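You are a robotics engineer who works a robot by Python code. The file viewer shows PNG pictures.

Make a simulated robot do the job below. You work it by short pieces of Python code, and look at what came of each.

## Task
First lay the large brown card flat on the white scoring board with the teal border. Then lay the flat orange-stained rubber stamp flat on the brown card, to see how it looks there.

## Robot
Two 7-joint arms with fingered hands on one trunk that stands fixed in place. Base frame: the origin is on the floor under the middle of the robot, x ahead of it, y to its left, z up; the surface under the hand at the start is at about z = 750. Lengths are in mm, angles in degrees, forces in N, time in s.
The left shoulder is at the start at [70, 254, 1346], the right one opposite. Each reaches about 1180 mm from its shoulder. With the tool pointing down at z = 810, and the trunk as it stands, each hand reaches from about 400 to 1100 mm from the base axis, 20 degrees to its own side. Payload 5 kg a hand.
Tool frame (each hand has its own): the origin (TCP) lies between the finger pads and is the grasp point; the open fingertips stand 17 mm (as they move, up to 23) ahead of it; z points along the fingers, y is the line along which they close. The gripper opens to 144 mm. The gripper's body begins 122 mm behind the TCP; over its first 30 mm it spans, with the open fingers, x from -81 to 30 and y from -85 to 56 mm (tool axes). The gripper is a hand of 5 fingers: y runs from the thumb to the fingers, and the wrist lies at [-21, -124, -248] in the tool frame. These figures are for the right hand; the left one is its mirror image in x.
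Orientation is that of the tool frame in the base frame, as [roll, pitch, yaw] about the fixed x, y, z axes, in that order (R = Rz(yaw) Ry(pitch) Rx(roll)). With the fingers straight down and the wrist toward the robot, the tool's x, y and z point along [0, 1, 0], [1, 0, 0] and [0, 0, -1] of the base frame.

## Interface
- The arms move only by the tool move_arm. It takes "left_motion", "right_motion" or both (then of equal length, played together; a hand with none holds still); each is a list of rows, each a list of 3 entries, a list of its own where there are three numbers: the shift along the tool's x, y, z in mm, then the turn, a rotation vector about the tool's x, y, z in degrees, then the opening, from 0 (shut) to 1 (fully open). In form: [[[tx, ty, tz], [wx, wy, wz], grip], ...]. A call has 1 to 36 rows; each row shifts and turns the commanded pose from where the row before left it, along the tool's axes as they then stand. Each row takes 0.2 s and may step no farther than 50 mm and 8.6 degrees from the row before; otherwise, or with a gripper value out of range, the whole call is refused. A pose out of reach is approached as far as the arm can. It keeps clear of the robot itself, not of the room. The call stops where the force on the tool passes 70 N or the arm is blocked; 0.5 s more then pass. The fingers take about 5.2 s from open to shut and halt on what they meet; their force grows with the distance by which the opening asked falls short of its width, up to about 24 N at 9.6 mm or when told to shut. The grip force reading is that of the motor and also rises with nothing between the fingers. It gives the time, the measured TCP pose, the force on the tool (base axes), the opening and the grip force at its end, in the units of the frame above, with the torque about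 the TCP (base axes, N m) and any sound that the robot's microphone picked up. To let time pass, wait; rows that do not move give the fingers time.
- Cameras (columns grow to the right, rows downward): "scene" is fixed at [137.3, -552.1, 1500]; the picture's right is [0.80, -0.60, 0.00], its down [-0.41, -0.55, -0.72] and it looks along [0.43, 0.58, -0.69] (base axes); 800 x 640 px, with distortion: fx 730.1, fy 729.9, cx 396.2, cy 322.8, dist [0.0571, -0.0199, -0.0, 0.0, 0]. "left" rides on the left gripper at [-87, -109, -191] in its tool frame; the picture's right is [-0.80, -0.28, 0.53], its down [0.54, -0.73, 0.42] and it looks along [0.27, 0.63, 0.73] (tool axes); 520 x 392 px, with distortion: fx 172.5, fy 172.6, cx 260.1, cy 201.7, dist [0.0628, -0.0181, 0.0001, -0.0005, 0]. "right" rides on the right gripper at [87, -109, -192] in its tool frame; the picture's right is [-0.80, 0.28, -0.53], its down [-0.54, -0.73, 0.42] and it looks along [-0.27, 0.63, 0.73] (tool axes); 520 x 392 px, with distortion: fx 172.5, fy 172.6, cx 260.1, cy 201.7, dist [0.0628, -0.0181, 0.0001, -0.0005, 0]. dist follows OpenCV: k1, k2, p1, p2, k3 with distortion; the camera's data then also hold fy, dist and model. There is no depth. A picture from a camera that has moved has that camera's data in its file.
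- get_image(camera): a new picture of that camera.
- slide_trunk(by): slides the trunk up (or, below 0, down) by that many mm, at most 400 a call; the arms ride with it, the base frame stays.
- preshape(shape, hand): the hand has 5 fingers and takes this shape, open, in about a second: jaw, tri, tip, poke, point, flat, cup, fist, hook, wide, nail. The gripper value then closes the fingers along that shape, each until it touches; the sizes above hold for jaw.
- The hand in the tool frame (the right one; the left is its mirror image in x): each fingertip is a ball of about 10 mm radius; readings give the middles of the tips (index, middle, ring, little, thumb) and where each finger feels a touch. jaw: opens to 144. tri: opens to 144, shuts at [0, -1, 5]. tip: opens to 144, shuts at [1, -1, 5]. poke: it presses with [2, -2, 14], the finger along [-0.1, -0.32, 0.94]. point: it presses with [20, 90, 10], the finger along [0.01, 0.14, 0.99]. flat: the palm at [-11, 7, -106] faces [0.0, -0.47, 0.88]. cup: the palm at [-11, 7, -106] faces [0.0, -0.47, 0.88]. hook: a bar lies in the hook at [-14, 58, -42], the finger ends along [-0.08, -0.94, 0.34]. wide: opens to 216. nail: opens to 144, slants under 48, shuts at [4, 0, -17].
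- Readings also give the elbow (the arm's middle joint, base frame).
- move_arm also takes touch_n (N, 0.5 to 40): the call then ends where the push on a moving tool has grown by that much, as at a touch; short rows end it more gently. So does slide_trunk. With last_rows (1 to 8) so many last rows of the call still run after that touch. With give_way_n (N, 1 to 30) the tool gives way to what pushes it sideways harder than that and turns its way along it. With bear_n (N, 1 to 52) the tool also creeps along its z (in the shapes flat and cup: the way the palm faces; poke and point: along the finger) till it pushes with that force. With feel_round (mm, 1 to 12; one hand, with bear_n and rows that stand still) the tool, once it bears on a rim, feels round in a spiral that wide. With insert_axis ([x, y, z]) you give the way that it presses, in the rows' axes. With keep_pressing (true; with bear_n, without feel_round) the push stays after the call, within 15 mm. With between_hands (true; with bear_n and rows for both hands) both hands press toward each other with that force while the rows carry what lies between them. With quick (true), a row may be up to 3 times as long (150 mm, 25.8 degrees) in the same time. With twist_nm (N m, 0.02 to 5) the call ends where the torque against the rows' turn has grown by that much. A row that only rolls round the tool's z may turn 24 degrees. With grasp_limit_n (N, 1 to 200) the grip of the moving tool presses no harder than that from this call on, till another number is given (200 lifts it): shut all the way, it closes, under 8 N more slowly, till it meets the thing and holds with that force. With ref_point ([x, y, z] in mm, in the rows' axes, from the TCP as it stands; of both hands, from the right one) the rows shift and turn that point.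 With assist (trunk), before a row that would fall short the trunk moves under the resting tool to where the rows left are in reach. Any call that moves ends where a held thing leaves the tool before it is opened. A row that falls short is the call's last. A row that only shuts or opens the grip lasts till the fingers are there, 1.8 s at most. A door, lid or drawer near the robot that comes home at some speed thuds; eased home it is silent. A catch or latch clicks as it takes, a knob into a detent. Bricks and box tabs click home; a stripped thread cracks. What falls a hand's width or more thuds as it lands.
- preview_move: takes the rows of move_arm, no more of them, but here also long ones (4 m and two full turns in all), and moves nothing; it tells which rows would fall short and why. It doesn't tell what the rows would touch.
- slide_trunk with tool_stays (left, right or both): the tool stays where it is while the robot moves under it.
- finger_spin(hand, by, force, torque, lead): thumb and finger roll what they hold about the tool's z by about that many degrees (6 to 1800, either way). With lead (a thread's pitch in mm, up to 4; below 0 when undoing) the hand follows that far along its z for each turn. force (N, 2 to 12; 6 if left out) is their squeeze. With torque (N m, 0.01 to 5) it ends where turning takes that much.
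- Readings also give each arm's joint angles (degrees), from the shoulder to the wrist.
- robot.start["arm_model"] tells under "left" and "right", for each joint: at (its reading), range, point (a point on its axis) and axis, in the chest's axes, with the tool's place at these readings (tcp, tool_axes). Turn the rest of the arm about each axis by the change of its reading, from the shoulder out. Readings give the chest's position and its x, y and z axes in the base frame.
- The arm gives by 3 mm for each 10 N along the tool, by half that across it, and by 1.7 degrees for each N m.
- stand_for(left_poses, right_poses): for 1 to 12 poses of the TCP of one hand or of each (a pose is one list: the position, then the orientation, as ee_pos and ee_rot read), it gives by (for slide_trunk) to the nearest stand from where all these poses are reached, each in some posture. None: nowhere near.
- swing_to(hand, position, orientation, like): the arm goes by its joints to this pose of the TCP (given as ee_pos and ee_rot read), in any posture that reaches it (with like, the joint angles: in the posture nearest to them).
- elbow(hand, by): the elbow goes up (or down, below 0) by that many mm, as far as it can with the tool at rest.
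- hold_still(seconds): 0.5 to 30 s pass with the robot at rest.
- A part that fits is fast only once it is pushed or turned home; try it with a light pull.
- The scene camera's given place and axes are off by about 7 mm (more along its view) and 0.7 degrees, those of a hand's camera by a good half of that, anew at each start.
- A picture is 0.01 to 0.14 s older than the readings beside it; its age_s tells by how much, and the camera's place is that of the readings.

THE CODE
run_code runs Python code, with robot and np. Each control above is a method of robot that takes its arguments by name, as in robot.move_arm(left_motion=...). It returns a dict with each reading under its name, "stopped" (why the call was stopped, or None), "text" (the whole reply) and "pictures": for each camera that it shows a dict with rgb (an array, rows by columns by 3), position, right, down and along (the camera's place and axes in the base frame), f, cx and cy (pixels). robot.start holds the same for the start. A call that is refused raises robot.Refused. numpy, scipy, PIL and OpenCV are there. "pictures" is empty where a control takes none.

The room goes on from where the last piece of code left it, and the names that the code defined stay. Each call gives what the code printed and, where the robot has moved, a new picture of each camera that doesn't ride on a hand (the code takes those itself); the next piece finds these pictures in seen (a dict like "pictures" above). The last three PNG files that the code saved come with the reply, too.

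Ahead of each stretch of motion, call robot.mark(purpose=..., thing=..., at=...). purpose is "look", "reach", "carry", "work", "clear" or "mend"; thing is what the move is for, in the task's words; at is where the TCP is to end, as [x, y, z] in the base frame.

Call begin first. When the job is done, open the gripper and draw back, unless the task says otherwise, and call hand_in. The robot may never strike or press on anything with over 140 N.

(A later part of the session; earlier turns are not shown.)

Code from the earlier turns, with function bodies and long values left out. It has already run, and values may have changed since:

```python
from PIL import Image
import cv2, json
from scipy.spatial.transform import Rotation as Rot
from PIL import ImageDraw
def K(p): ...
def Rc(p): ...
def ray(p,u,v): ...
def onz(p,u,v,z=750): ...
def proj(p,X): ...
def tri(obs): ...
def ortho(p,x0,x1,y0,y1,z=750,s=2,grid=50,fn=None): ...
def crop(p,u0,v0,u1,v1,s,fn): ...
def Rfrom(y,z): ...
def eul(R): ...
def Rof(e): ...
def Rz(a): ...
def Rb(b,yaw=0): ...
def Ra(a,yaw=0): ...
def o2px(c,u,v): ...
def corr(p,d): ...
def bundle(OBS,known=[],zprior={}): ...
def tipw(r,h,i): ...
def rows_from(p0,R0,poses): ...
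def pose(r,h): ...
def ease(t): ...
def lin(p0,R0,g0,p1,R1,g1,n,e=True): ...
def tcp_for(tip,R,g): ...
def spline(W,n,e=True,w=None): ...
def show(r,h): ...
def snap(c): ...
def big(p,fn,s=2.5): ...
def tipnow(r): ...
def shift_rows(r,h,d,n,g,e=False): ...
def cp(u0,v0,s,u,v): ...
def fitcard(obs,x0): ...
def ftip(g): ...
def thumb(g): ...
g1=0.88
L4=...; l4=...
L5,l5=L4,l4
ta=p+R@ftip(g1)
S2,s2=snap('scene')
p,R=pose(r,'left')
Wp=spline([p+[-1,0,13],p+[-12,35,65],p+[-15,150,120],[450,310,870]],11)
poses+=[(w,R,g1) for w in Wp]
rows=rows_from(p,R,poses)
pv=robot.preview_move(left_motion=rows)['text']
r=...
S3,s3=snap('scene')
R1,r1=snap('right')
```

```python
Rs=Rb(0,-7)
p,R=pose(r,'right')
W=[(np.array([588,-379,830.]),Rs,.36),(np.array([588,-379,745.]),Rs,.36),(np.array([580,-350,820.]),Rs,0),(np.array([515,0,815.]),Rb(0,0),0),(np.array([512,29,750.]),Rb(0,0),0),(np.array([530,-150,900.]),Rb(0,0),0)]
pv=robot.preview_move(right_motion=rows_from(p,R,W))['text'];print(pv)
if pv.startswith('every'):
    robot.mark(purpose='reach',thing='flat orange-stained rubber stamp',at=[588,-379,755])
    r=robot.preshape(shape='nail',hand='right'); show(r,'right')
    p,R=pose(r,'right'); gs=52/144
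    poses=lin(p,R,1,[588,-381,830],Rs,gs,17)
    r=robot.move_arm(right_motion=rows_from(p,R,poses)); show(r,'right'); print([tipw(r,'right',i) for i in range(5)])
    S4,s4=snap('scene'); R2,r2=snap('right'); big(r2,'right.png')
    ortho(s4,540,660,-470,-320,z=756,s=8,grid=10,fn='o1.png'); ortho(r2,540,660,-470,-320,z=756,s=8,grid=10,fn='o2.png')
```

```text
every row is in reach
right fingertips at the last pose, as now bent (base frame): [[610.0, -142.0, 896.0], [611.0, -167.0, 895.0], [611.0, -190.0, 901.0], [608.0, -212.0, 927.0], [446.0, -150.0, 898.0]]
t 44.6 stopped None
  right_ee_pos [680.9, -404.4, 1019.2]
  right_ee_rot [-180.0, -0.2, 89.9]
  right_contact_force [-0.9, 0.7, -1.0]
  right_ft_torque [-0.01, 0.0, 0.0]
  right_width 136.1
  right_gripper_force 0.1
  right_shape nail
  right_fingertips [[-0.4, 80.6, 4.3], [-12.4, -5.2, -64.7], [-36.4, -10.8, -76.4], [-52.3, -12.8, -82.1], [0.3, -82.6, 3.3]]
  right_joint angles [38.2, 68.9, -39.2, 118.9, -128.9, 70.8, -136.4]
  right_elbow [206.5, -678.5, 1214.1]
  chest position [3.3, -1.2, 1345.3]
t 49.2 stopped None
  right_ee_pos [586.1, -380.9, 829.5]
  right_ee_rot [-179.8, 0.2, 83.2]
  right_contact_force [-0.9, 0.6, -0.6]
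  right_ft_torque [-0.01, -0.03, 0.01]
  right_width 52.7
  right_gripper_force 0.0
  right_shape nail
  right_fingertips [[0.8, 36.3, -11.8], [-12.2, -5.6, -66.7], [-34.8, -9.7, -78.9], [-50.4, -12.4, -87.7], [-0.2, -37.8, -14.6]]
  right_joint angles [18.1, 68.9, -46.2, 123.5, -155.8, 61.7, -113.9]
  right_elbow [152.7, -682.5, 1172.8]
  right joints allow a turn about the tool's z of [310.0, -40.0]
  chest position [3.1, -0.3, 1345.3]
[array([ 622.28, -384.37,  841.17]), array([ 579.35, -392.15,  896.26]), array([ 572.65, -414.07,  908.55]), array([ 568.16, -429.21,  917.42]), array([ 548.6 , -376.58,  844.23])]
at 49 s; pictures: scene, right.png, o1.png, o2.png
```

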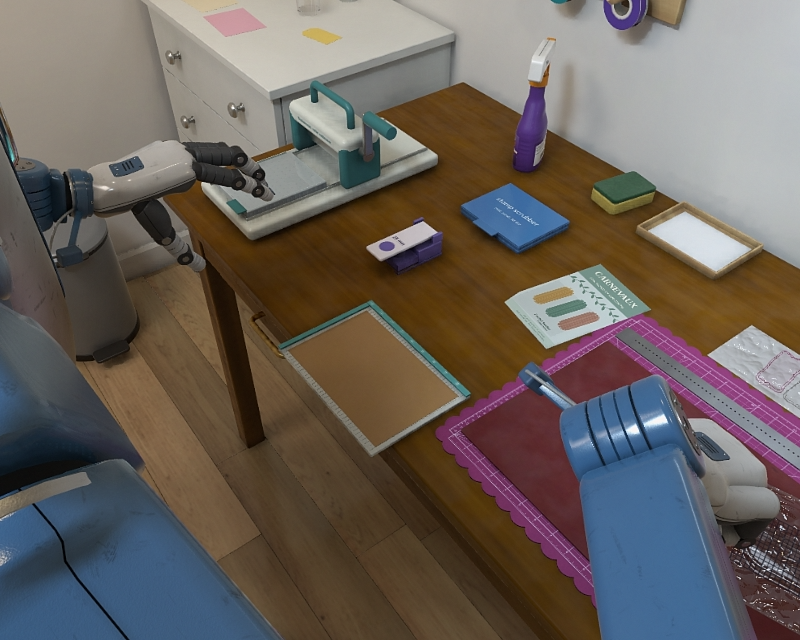

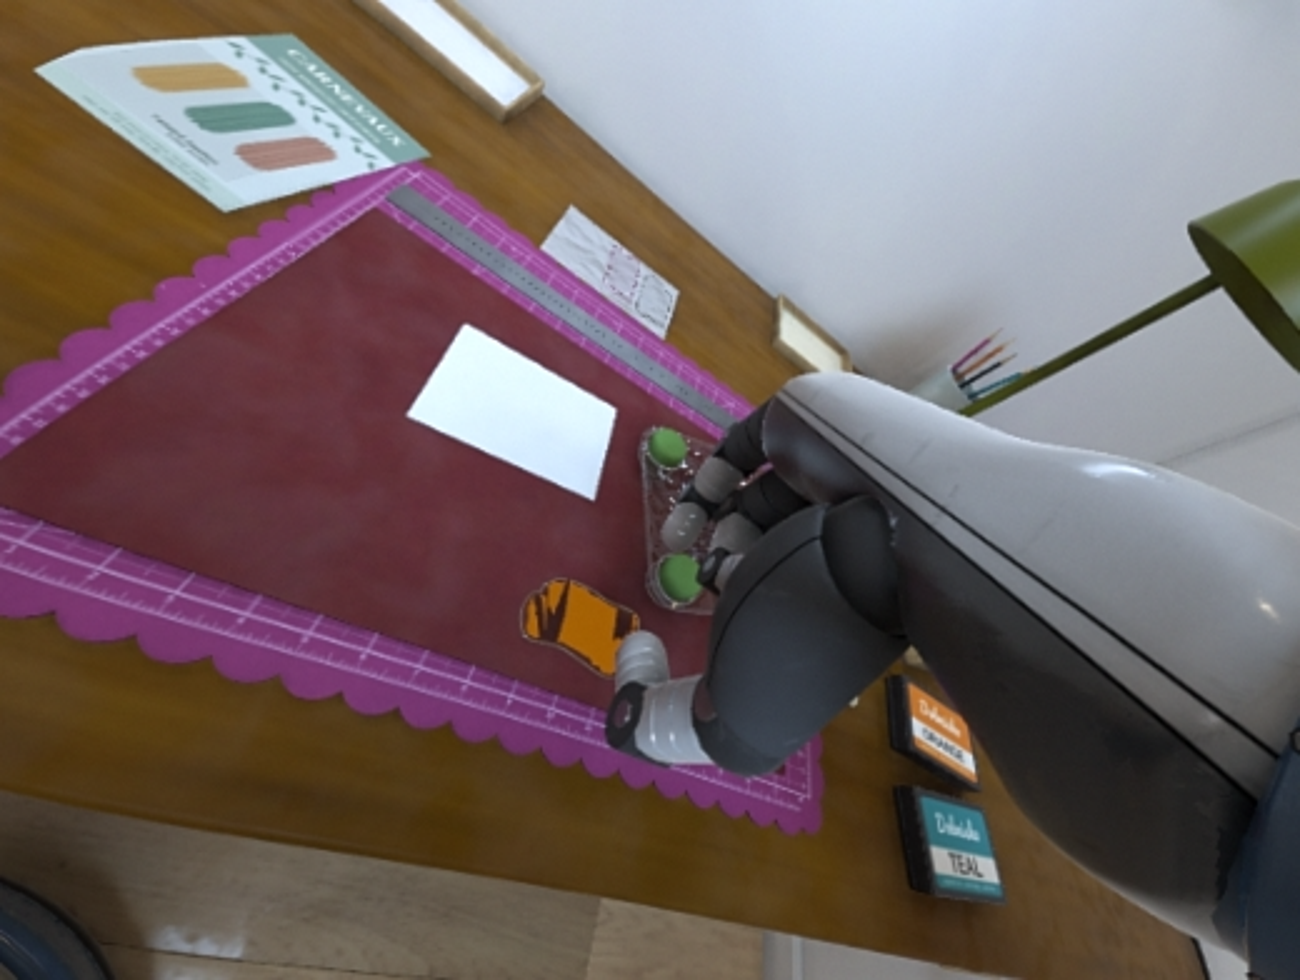

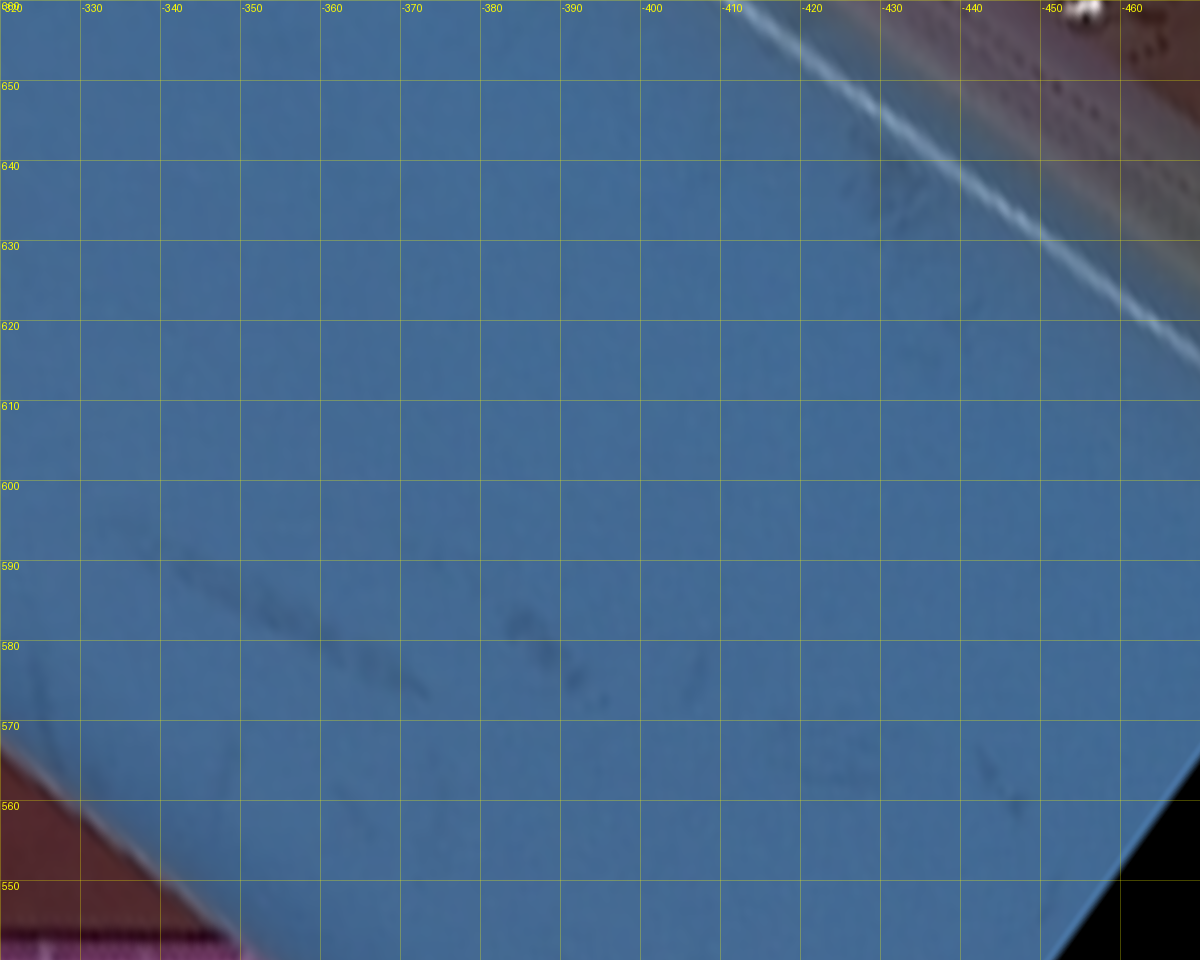

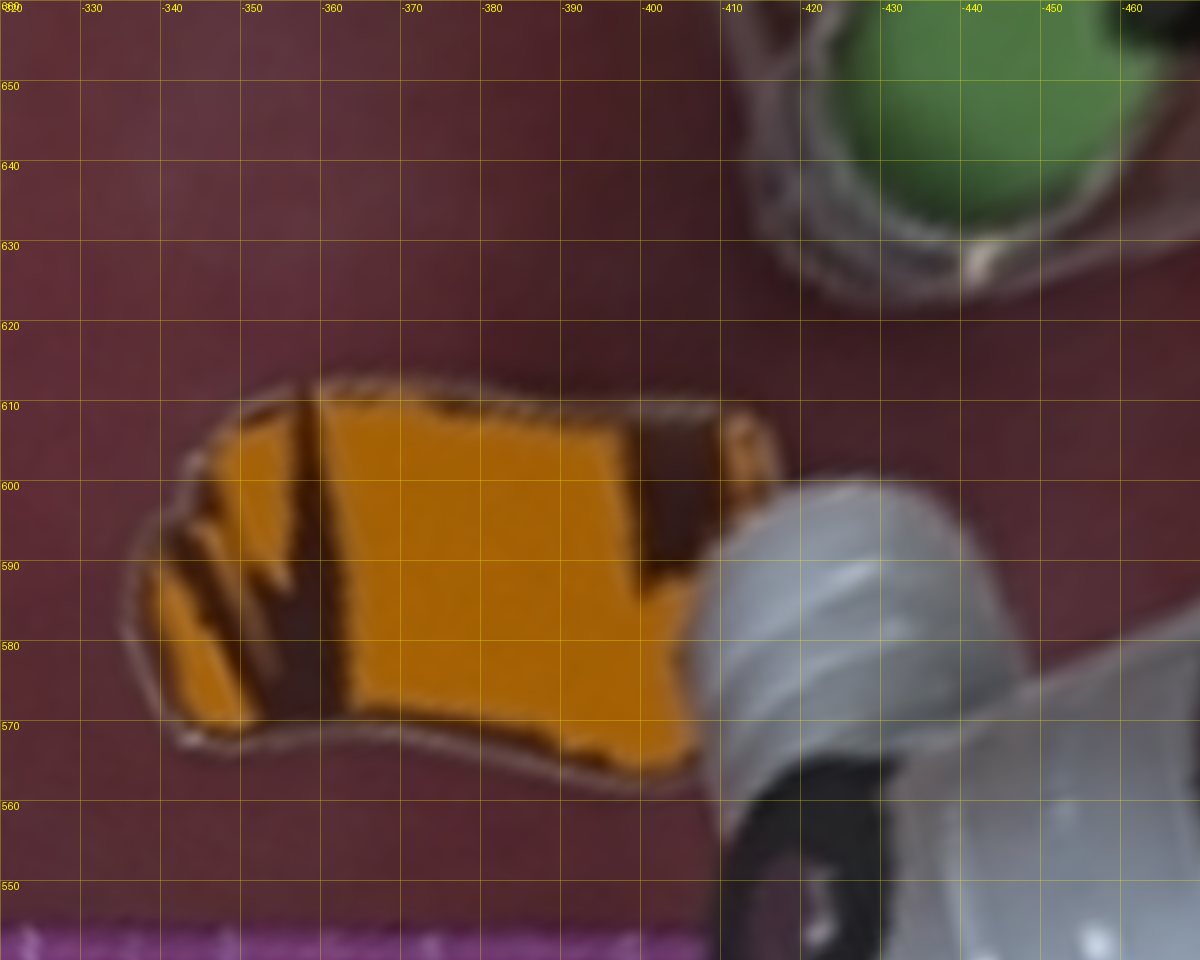

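```python
p,R=pose(r,'right'); gs=48/144
poses=[(q,Q,gs) for q,Q,_ in lin(p,R,gs,[588.3,-380.5,755],Rs,gs,7)]
r=robot.move_arm(right_motion=rows_from(p,R,poses)); show(r,'right'); print([tipw(r,'right',i) for i in (0,4)])
R3,r3=snap('right'); crop(R3,210,170,330,300,10,'c1.png'); ortho(r3,530,660,-470,-320,z=756,s=8,grid=10,fn='o2.png')
```

```text
t 50.9 stopped None
  right_ee_pos [588.6, -380.5, 756.8]
  right_ee_rot [179.8, -0.1, 82.7]
  right_contact_force [1.0, -0.6, -0.3]
  right_ft_torque [0.01, 0.01, 0.01]
  right_width 48.4
  right_gripper_force 0.1
  right_shape nail
  right_fingertips [[2.0, 34.1, -15.4], [-13.6, -4.5, -66.9], [-35.0, -10.4, -78.0], [-52.4, -12.0, -87.5], [2.1, -35.2, -17.4]]
  right_joint angles [14.9, 64.2, -48.5, 116.6, -162.9, 56.8, -112.2]
  right_elbow [147.6, -663.6, 1133.2]
  right joints allow a turn about the tool's z of [0.0, -40.0]
  chest position [3.1, -0.3, 1345.4]
[array([ 622.62, -382.87,  772.32]), array([ 553.89, -373.97,  774.08])]
at 51 s; pictures: scene, c1.png, o2.png
```

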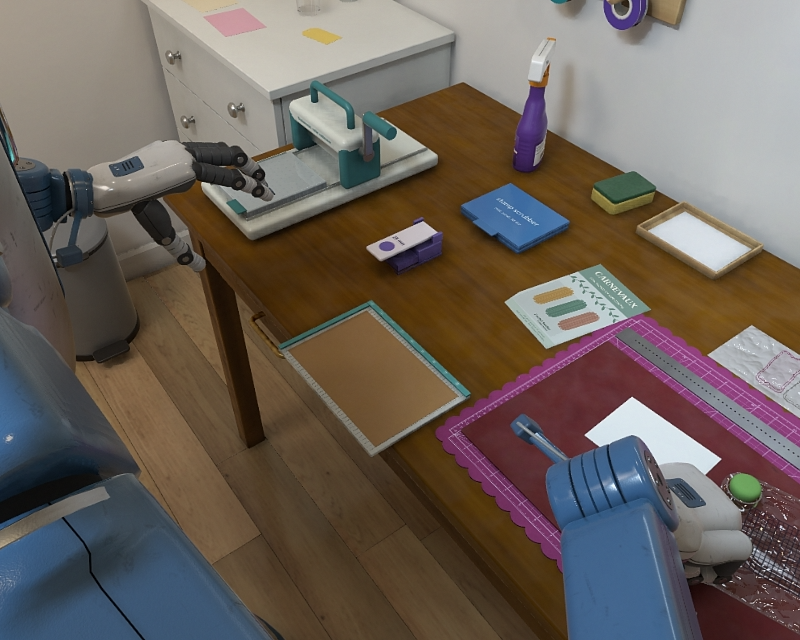

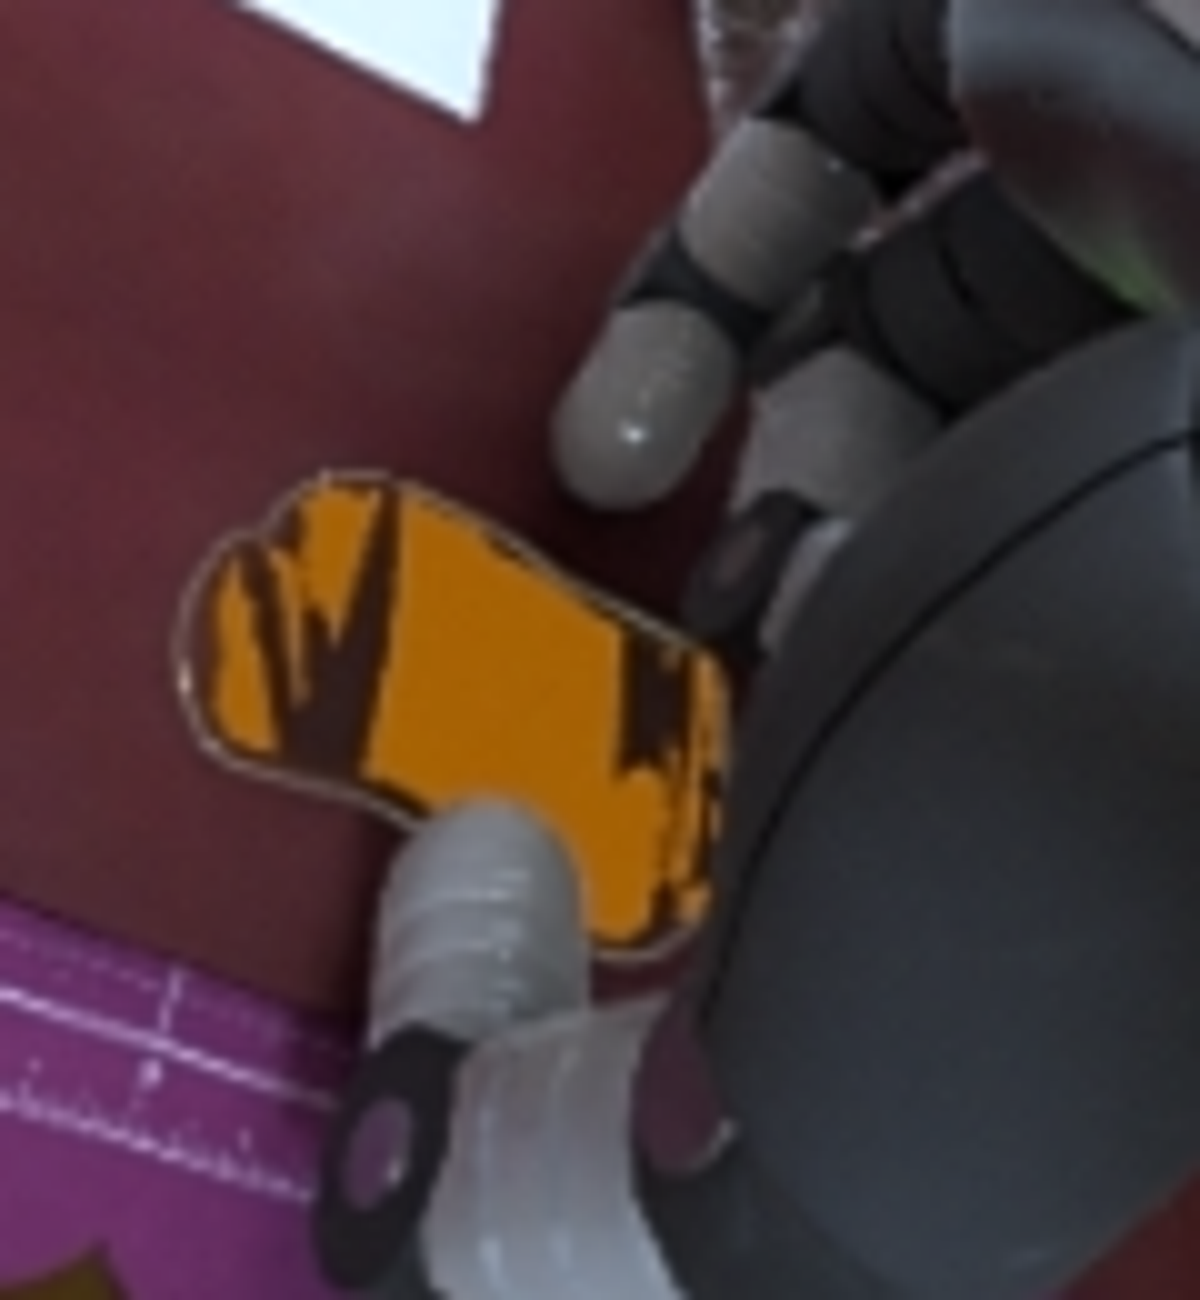

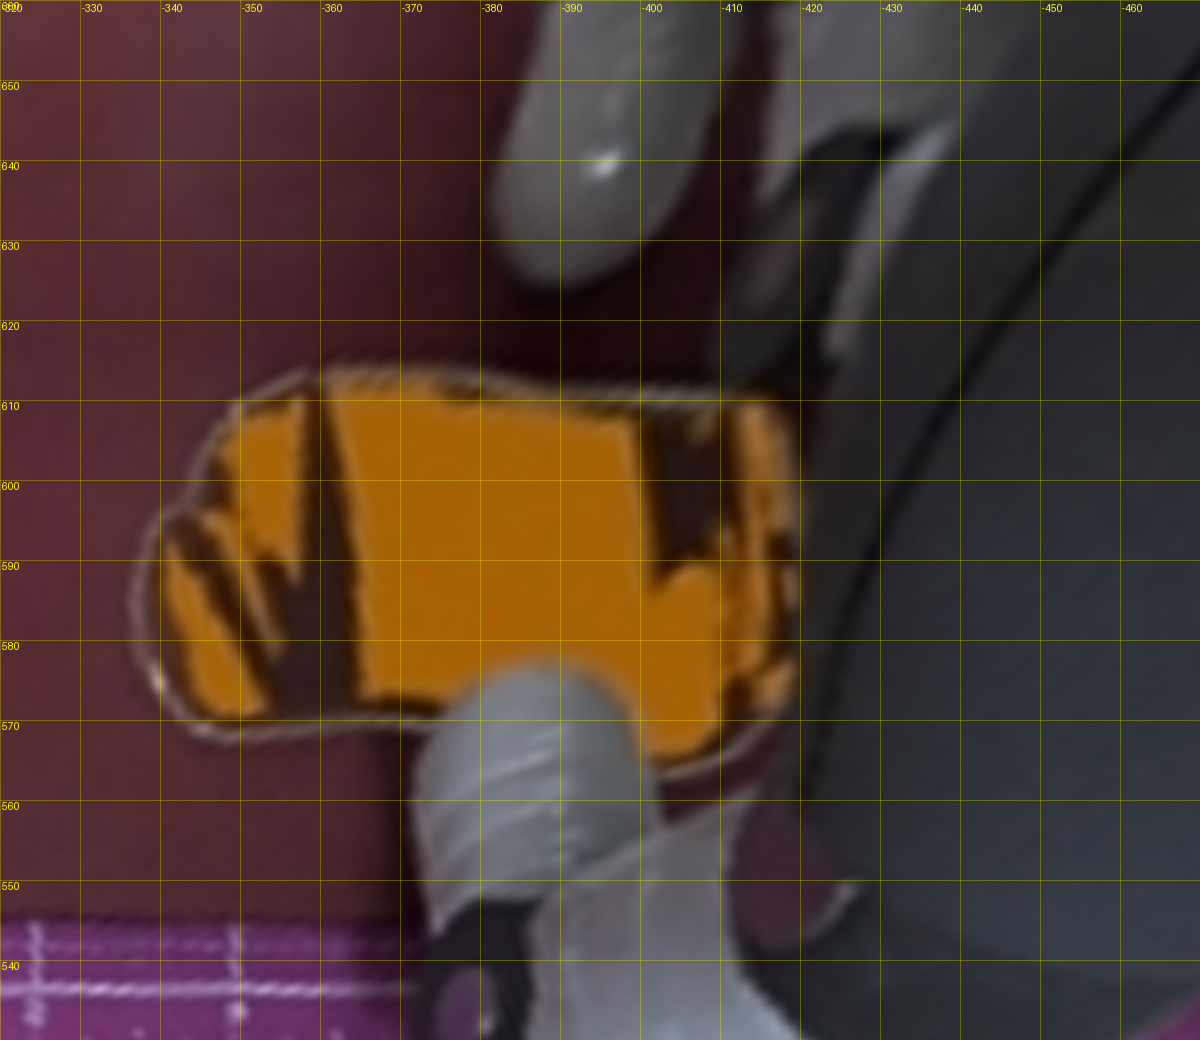

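```python
p,R=pose(r,'right'); Rs=Rb(1,-7)
poses=lin(p,R,gs,[589.4,-382,751.5],Rs,gs,2,False)
print(robot.preview_move(right_motion=rows_from(p,R,poses+[(np.array([589.4,-382,742]),Rs,gs)]))['text'])
r=robot.move_arm(right_motion=rows_from(p,R,poses)); show(r,'right')
Z=[0.,0.,0.]
r=robot.move_arm(right_motion=[[Z,Z,gs]]*4,bear_n=3); show(r,'right'); print([tipw(r,'right',i) for i in (0,4)])
R3,r3=snap('right'); crop(R3,210,170,330,300,10,'c1.png')
```

```text
every row is in reach
right fingertips at the last pose, as now bent (base frame): [[623.0, -385.0, 758.0], [582.0, -395.0, 808.0], [574.0, -416.0, 819.0], [570.0, -433.0, 829.0], [554.0, -377.0, 758.0]]
t 51.8 stopped None
  right_ee_pos [588.6, -381.5, 750.9]
  right_ee_rot [179.5, 0.2, 83.4]
  right_contact_force [-0.2, 0.2, 1.5]
  right_ft_torque [0.0, 0.01, -0.01]
  right_width 44.7
  right_gripper_force 0.0
  right_shape nail
  right_fingertips [[2.0, 34.1, -15.4], [-13.6, -4.5, -66.9], [-35.0, -10.4, -78.0], [-52.4, -12.0, -87.5], [2.7, -34.4, -18.7]]
  right_touch [None, None, None, None, [-4.1, -26.4, -6.1]]
  right_joint angles [10.6, 62.2, -43.4, 116.0, -163.5, 56.7, -115.5]
  right_elbow [139.4, -656.9, 1115.3]
  right joints allow a turn about the tool's z of [0.0, -40.0]
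  chest position [2.1, -0.9, 1344.9]
t 52.8 stopped None
  right_ee_pos [588.1, -381.8, 750.8]
  right_ee_rot [179.5, 0.2, 83.3]
  right_contact_force [-0.5, -0.6, 2.7]
  right_mean force [0.36, -0.25, 2.09]
  right_ft_torque [-0.03, 0.09, -0.01]
  right_width 45.6
  right_gripper_force 0.0
  right_shape nail
  right_fingertips [[2.0, 34.1, -15.4], [-13.6, -4.5, -66.9], [-35.0, -10.4, -78.0], [-52.4, -12.0, -87.5], [2.2, -35.6, -19.0]]
  right_touch [None, None, None, None, [-4.4, -26.7, -7.1]]
  right_joint angles [10.6, 62.2, -43.5, 115.9, -163.6, 56.7, -115.4]
  right_elbow [139.4, -656.9, 1115.3]
  right joints allow a turn about the tool's z of [0.0, -40.0]
  chest position [2.4, -1.0, 1344.8]
[array([ 622.07, -383.72,  766.49]), array([ 552.84, -375.38,  769.48])]
at 53 s; pictures: scene, c1.png
```

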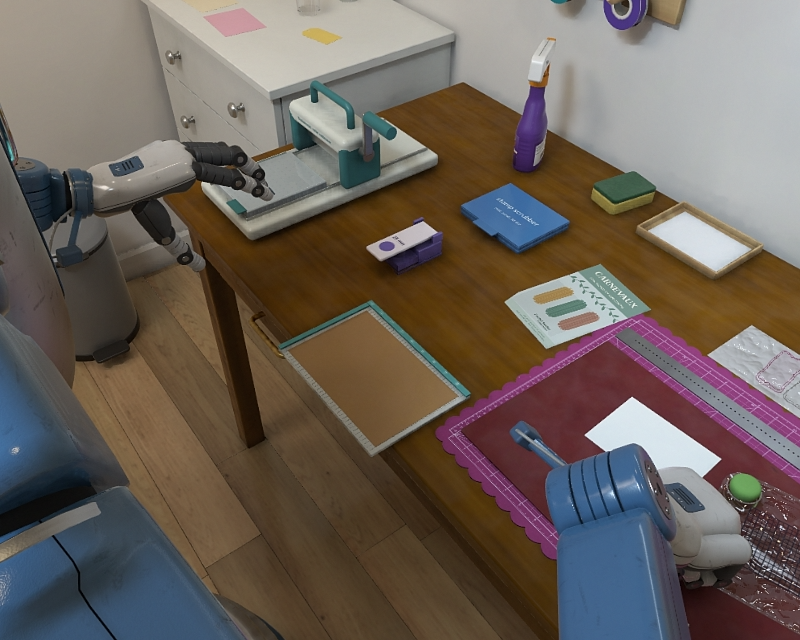

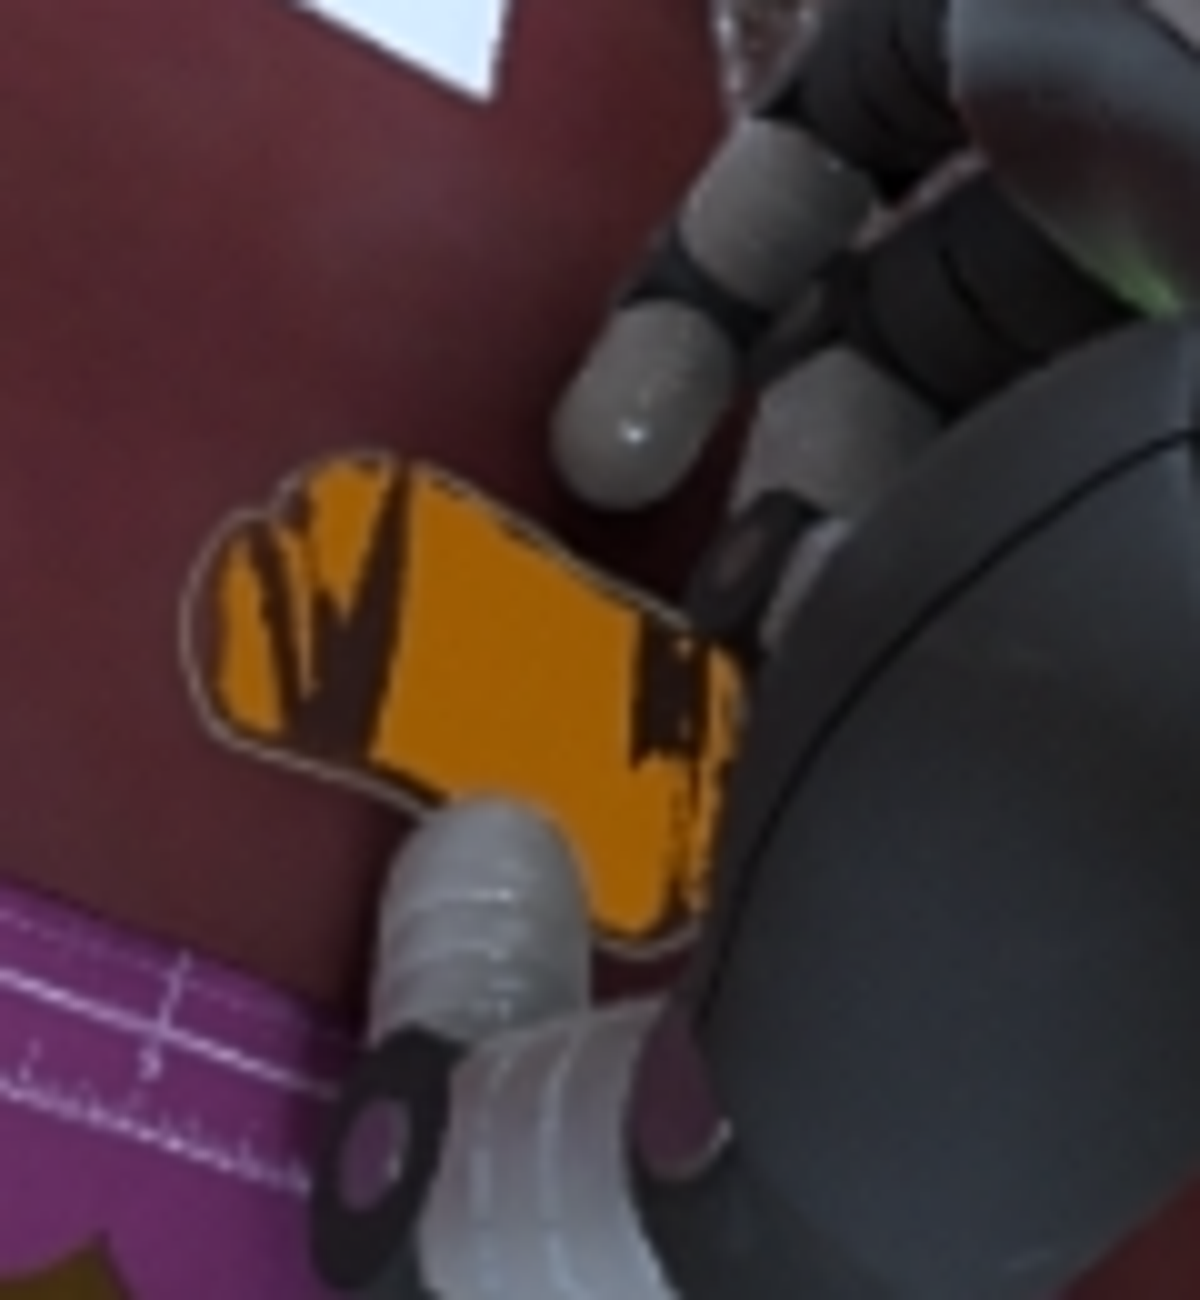

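```python
r_touch=r
ims=[]
for c in [r1,r2,r3]:
    ims.append(ortho(c,515,700,-440,-320,z=755,s=4,grid=10))
ims.append(ortho(s3,515,700,-440,-320,z=755,s=4,grid=10))
J=Image.new('RGB',(480*4,740))
for i,I in enumerate(ims): J.paste(I,(480*i,0))
J.save('o1.png')
def raw_ortho(p,x0,x1,y0,y1,z,s=3):
    xs=np.arange(x1,x0,-1/s); ys=np.arange(y1,y0,-1/s); X,Y=np.meshgrid(xs,ys,indexing='ij')
    uv=proj(p,np.stack([X.ravel(),Y.ravel(),np.full(X.size,z)],1)).astype(np.float32)
    return cv2.remap(p['rgb'],uv[:,0].reshape(X.shape),uv[:,1].reshape(X.shape),cv2.INTER_CUBIC)[:,:,1].astype(np.float32)
def match(pa,pb,c,h=14,m=7,z=755,s=4):
    A=cv2.GaussianBlur(raw_ortho(pa,c[0]-h,c[0]+h,c[1]-h,c[1]+h,z,s),(0,0),4); B=cv2.GaussianBlur(raw_ortho(pb,c[0]-h-m,c[0]+h+m,c[1]-h-m,c[1]+h+m,z,s),(0,0),4)
    M=cv2.matchTemplate(B,A,cv2.TM_CCOEFF_NORMED); i,j=np.unravel_index(M.argmax(),M.shape)
    return np.array([c[0]+m-i/s,c[1]+m-j/s,z]),M.max()
feat={'G':(679,-356.6),'H':(669,-223.6),'E':(770,-216),'F':(779,-349),'st1':(597,-355),'st2':(580,-350),'D':(747,-80),'matc':(545,-122)}
MM={}
for k,c in feat.items():
    ob=[]
    for nm,cam in [('r1',r1),('r2',r2),('r3',r3)]:
        uv=proj(cam,[*c,755])[0]
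        if not(12<uv[0]<508 and 12<uv[1]<380): continue
        Xm,q=match(s3,cam,c); ob.append((cam,*proj(cam,Xm)[0])); MM[k,nm]=proj(cam,Xm)[0]; print(k,nm,Xm,round(q,2))
    MM[k,'s']=proj(s3,[*c,755])[0]
    if len(ob)>1: print('  ->',tri(ob), tri(ob+[(s3,*MM[k,'s'])]))
I=crop(R3,210,170,330,300,10,'c1.png');D=ImageDraw.Draw(I)
p,R=pose(r,'right')
for T,rad in [(tipw(r,'right',0),9.5),(tipw(r,'right',4),10.5),(p+R@np.array(r['right_touch'][4]),1)]:
    u,v=(proj(r3,T)[0]+.5-[210,170])*10; rr=10*172.5*rad/np.linalg.norm(T-r3['position']); D.ellipse([u-rr,v-rr,u+rr,v+rr],outline=(255,0,0))
I.save('c1.png')
```

```text
G r1 [ 679.5 -356.6  755. ] 1.0
G r2 [ 679.  -357.1  755. ] 1.0
G r3 [ 680.75 -357.1   755.  ] 1.0
  -> (array([ 678.91, -356.62,  756.19]), [0.3, 0.7, 0.4]) (array([ 678.96, -356.71,  755.78]), [0.3, 0.5, 0.7, 0.5])
H r1 [ 669.25 -222.85  755.  ] 1.0
H r2 [ 669.  -223.6  755. ] 1.0
H r3 [ 670.5  -223.35  755.  ] 1.0
  -> (array([ 668.78, -223.6 ,  756.26]), [0.5, 0.6, 0.4]) (array([ 668.9 , -223.6 ,  755.75]), [0.6, 0.4, 0.6, 0.5])
E r1 [ 770.75 -215.25  755.  ] 1.0
E r2 [ 770.25 -216.    755.  ] 0.99
E r3 [ 772.75 -215.5   755.  ] 1.0
  -> (array([ 769.9 , -215.97,  756.27]), [0.5, 0.8, 0.5]) (array([ 769.83, -216.05,  756.04]), [0.7, 0.5, 0.7, 0.7])
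F r1 [ 779.5 -349.   755. ] 0.99
F r2 [ 779.5  -349.25  755.  ] 0.99
F r3 [ 782.  -349.5  755. ] 0.99
  -> (array([ 778.47, -348.85,  756.7 ]), [0.2, 0.6, 0.4]) (array([ 778.59, -349.01,  756.27]), [0.3, 0.4, 0.8, 0.7])
st1 r1 [ 596.25 -355.5   755.  ] 0.96
st1 r2 [ 597.  -356.5  755. ] 0.97
st1 r3 [ 598.25 -357.    755.  ] 0.99
  -> (array([ 595.81, -355.34,  758.85]), [0.2, 0.4, 0.2]) (array([ 595.97, -355.62,  757.71]), [0.4, 0.1, 0.6, 0.6])
st2 r1 [ 579.75 -350.25  755.  ] 0.92
st2 r2 [ 579.75 -351.5   755.  ] 0.94
st2 r3 [ 581. -352.  755.] 0.95
  -> (array([ 579.23, -350.48,  758.25]), [0.6, 0.6, 0.3]) (array([ 579.29, -350.66,  757.25]), [0.7, 0.4, 0.7, 0.6])
D r1 [748.5 -79.5 755. ] 1.0
D r2 [746.   -80.75 755.  ] 1.0
D r3 [747.25 -80.25 755.  ] 1.0
  -> (array([748.95, -78.68, 753.06]), [0.3, 0.8, 0.6]) (array([748.87, -78.71, 753.02]), [0.4, 0.7, 0.7, 0.3])
at 53 s; pictures: o1.png, c1.png
```

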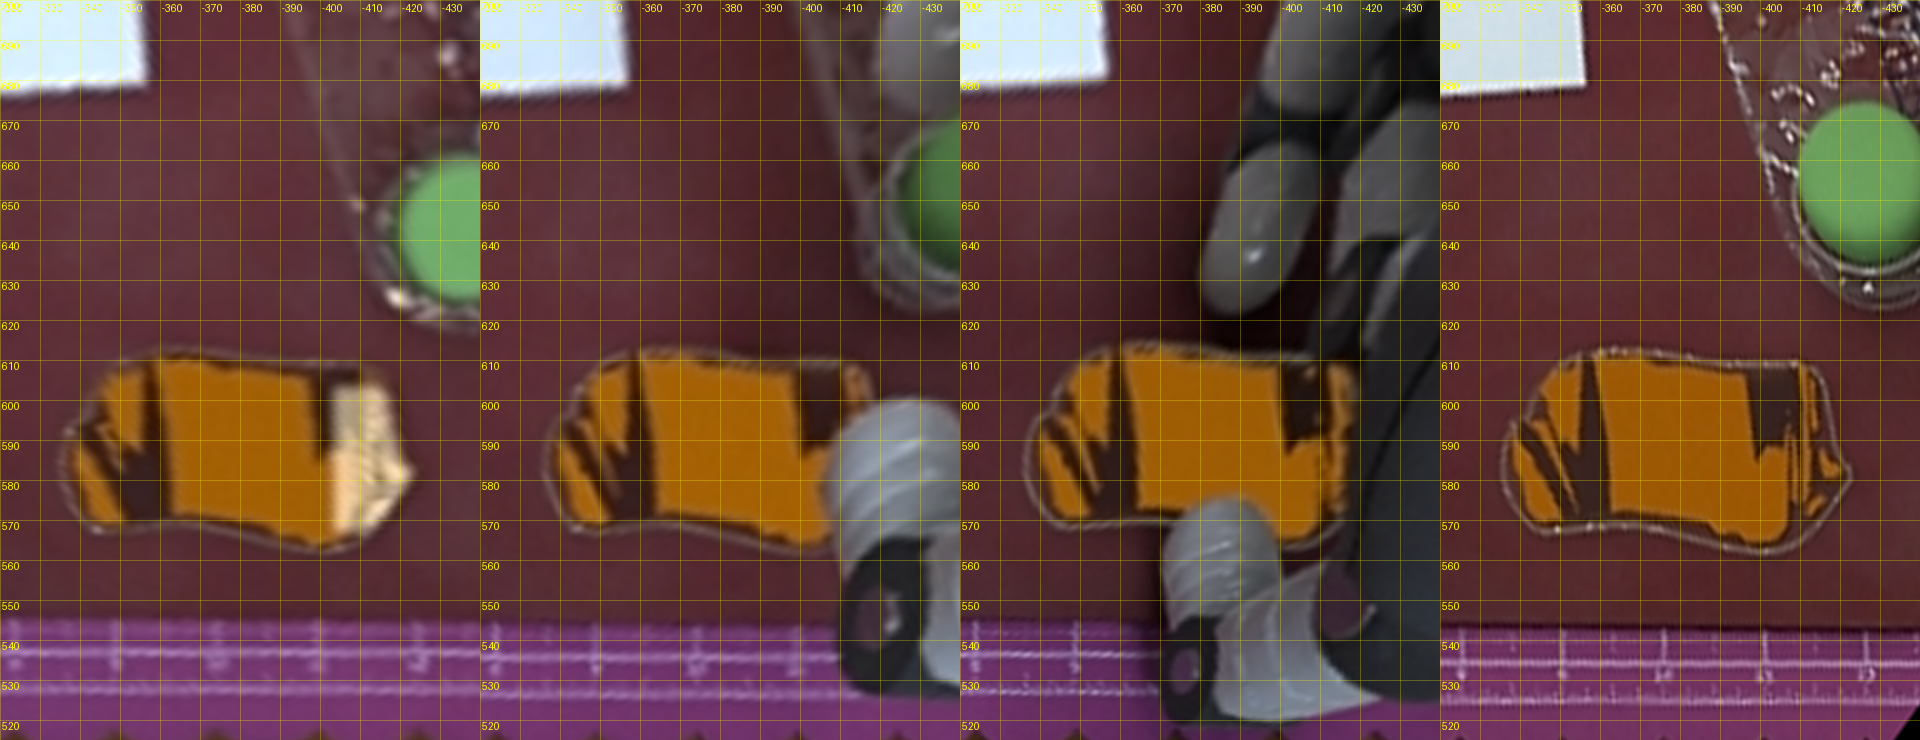

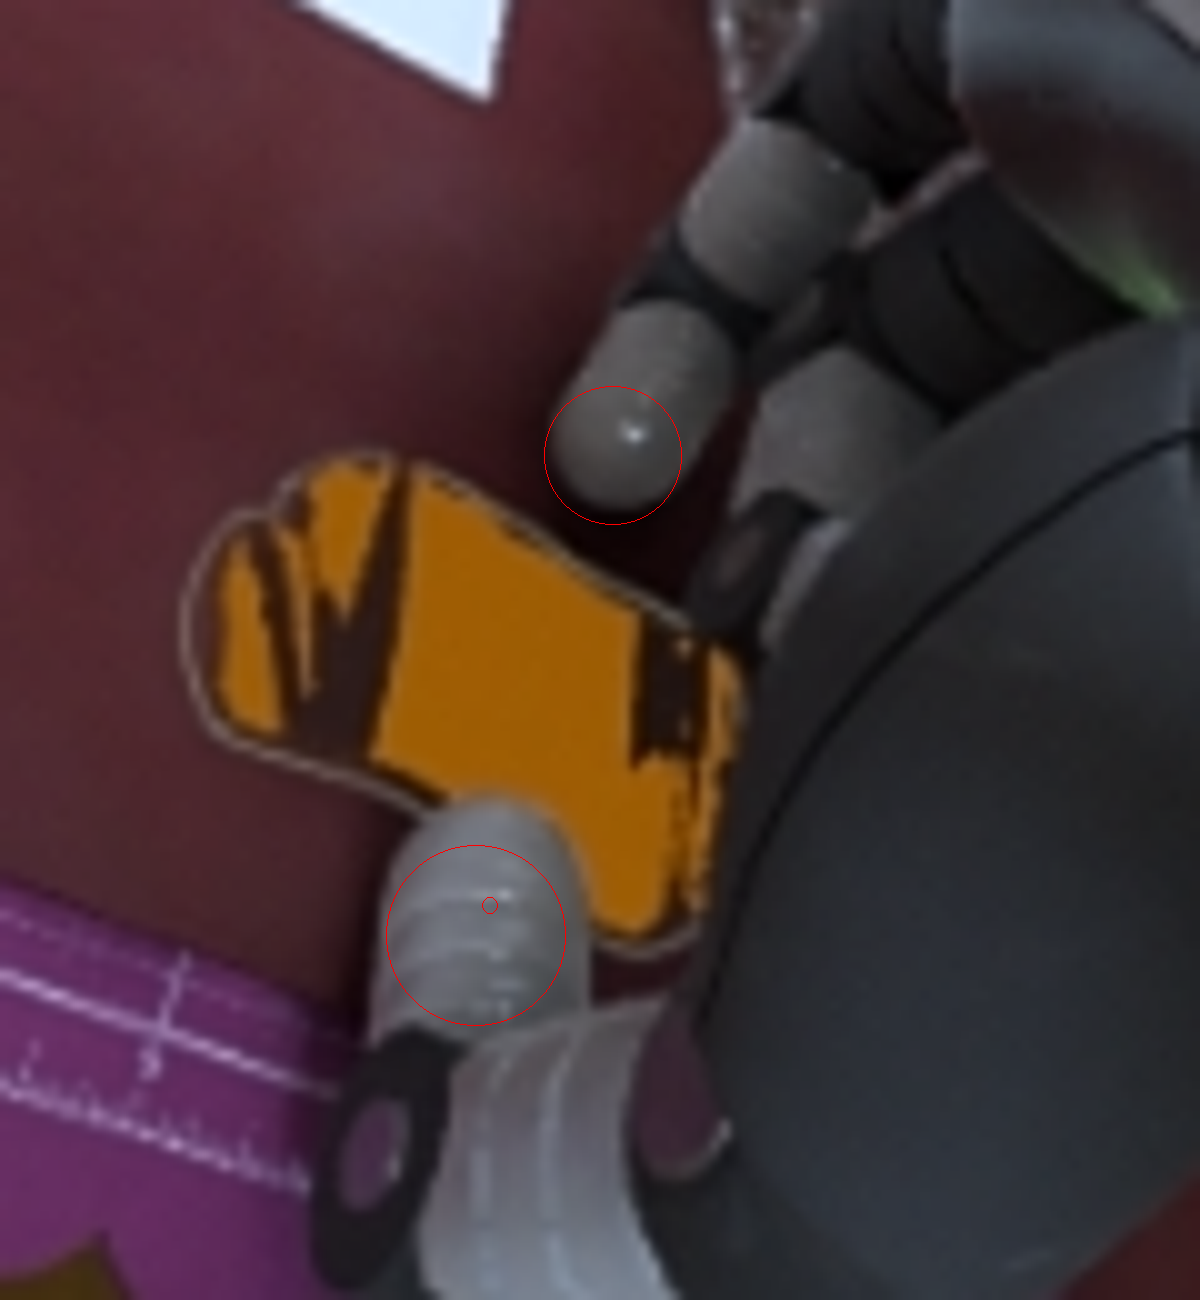

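```python
p,R=pose(r,'right'); pt=p+R@np.array([-4.3,-26.5,-6.6])
poses=[]
for s in [0.5,1,1,1,1]:
    dR=Rot.from_rotvec(R[:,0]*1.2*s,degrees=True).as_matrix(); poses.append((pt+dR@(p-pt),dR@R,gs))
print(poses[-1][0]+poses[-1][1]@np.array(r['right_fingertips'][0]))
r=robot.move_arm(right_motion=rows_from(p,R,poses),bear_n=3.5); show(r,'right'); print([tipw(r,'right',i) for i in (0,4)])
p,R=pose(r,'right'); print([p+R@np.array(t) for t in r.get('right_touch',[]) if t])
R3,r3=snap('right'); crop(R3,210,170,330,300,10,'c1.png')
```

```text
[ 622.25 -383.75  765.22]
t 53.9 stopped None
  right_ee_pos [588.0, -381.9, 750.6]
  right_ee_rot [-179.7, -0.1, 83.2]
  right_contact_force [-1.3, 1.3, 4.1]
  right_mean force [-0.88, 0.57, 3.8]
  right_ft_torque [-0.01, 0.07, -0.01]
  right_width 45.3
  right_gripper_force 0.0
  right_shape nail
  right_fingertips [[2.0, 34.1, -15.4], [-13.6, -4.5, -66.9], [-35.0, -10.4, -78.0], [-52.4, -12.0, -87.5], [2.0, -34.0, -17.9]]
  right_touch [None, None, None, None, [-4.0, -25.9, -7.5]]
  right_joint angles [11.1, 62.3, -43.7, 115.6, -162.1, 56.8, -116.1]
  right_elbow [139.1, -657.1, 1116.4]
  right joints allow a turn about the tool's z of [0.0, -40.0]
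  chest position [2.2, -0.8, 1344.8]
[array([ 622.17, -383.99,  765.82]), array([ 554.57, -375.93,  768.68])]
[array([ 561.85, -382.82,  758.23])]
at 54 s; pictures: scene, c1.png
```

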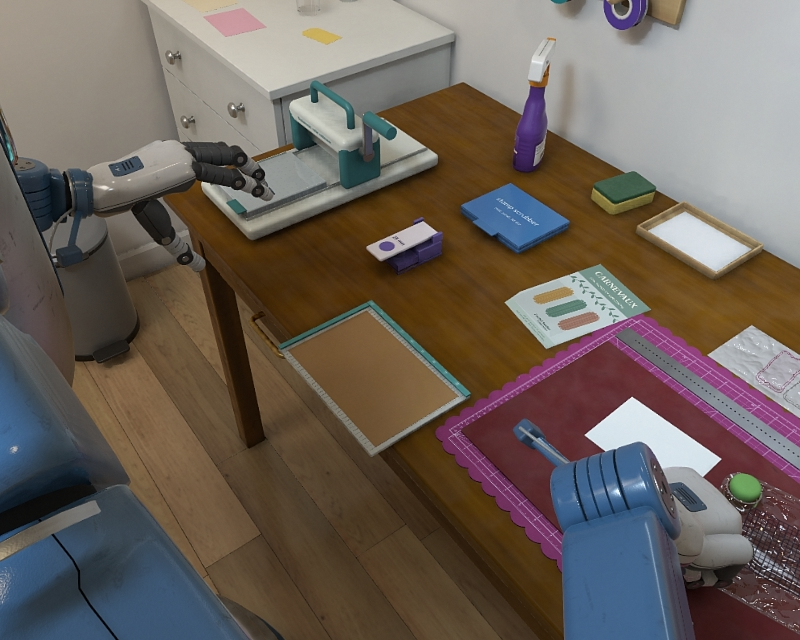

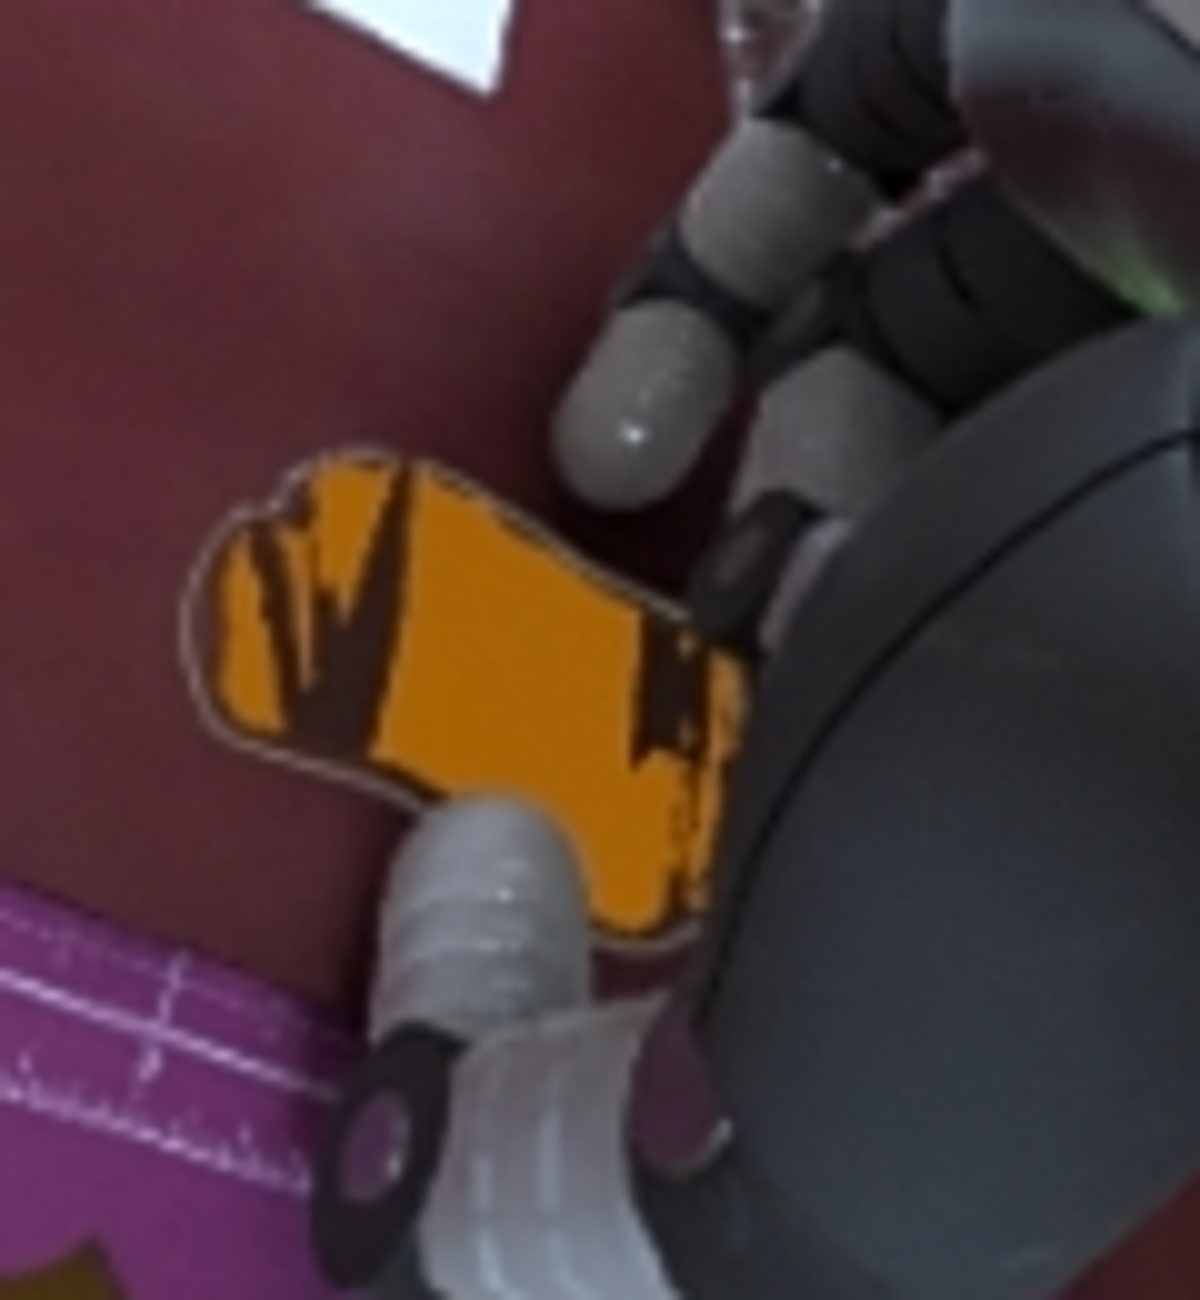

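```python
p,R=pose(r,'right'); g2=53.5/144
robot.mark(purpose='mend',thing='flat orange-stained rubber stamp',at=[586.5,-381,752])
Rs=Rb(0,-6)
poses=[(p+[0,0,4],R,gs),(p+[-1.5,0.5,6.5],Rs,g2)]
r=robot.move_arm(right_motion=rows_from(p,R,poses)); show(r,'right')
r=robot.move_arm(right_motion=[[Z,Z,g2]]*6,bear_n=3); show(r,'right'); print([tipw(r,'right',i) for i in (0,4)])
p,R=pose(r,'right'); print([p+R@np.array(t) for t in r.get('right_touch',[]) if t])
R3,r3=snap('right'); crop(R3,210,170,330,300,10,'c1.png')
```

```text
t 54.8 stopped None
  right_ee_pos [588.0, -382.4, 755.3]
  right_ee_rot [180.0, 0.1, 84.0]
  right_contact_force [0.5, -0.3, 0.5]
  right_ft_torque [0.09, 0.03, 0.02]
  right_width 52.4
  right_gripper_force 0.1
  right_shape nail
  right_fingertips [[0.9, 37.2, -11.3], [-13.6, -4.5, -66.9], [-35.0, -10.4, -78.0], [-52.4, -12.0, -87.5], [0.7, -38.2, -13.3]]
  right_joint angles [11.1, 62.9, -43.6, 116.4, -162.1, 56.6, -116.4]
  right_elbow [138.6, -660.4, 1121.5]
  right joints allow a turn about the tool's z of [0.0, -40.0]
  chest position [2.4, -1.0, 1344.8]
t 56.2 stopped None
  right_ee_pos [587.7, -381.9, 755.0]
  right_ee_rot [179.9, 0.1, 84.0]
  right_contact_force [0.0, -1.1, 4.4]
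  right_mean force [0.01, -0.64, 2.47]
  right_ft_torque [0.04, -0.1, -0.02]
  right_width 53.2
  right_gripper_force 0.0
  right_shape nail
  right_fingertips [[0.6, 36.4, -11.0], [-13.6, -4.5, -66.9], [-35.0, -10.4, -78.0], [-52.4, -12.0, -87.5], [0.7, -38.2, -13.3]]
  right_touch [[5.5, 33.8, -0.1], None, None, None, [-4.6, -32.1, -0.3]]
  right_joint angles [11.1, 62.8, -43.6, 116.3, -162.2, 56.4, -116.4]
  right_elbow [143.6, -659.2, 1119.1]
  right joints allow a turn about the tool's z of [0.0, -40.0]
  chest position [2.2, -1.0, 1344.8]
[array([ 623.95, -385.09,  766.06]), array([ 549.76, -377.19,  768.23])]
[array([ 621.89, -379.96,  755.15]), array([ 555.29, -383.12,  755.25])]
at 56 s; pictures: scene, c1.png
```

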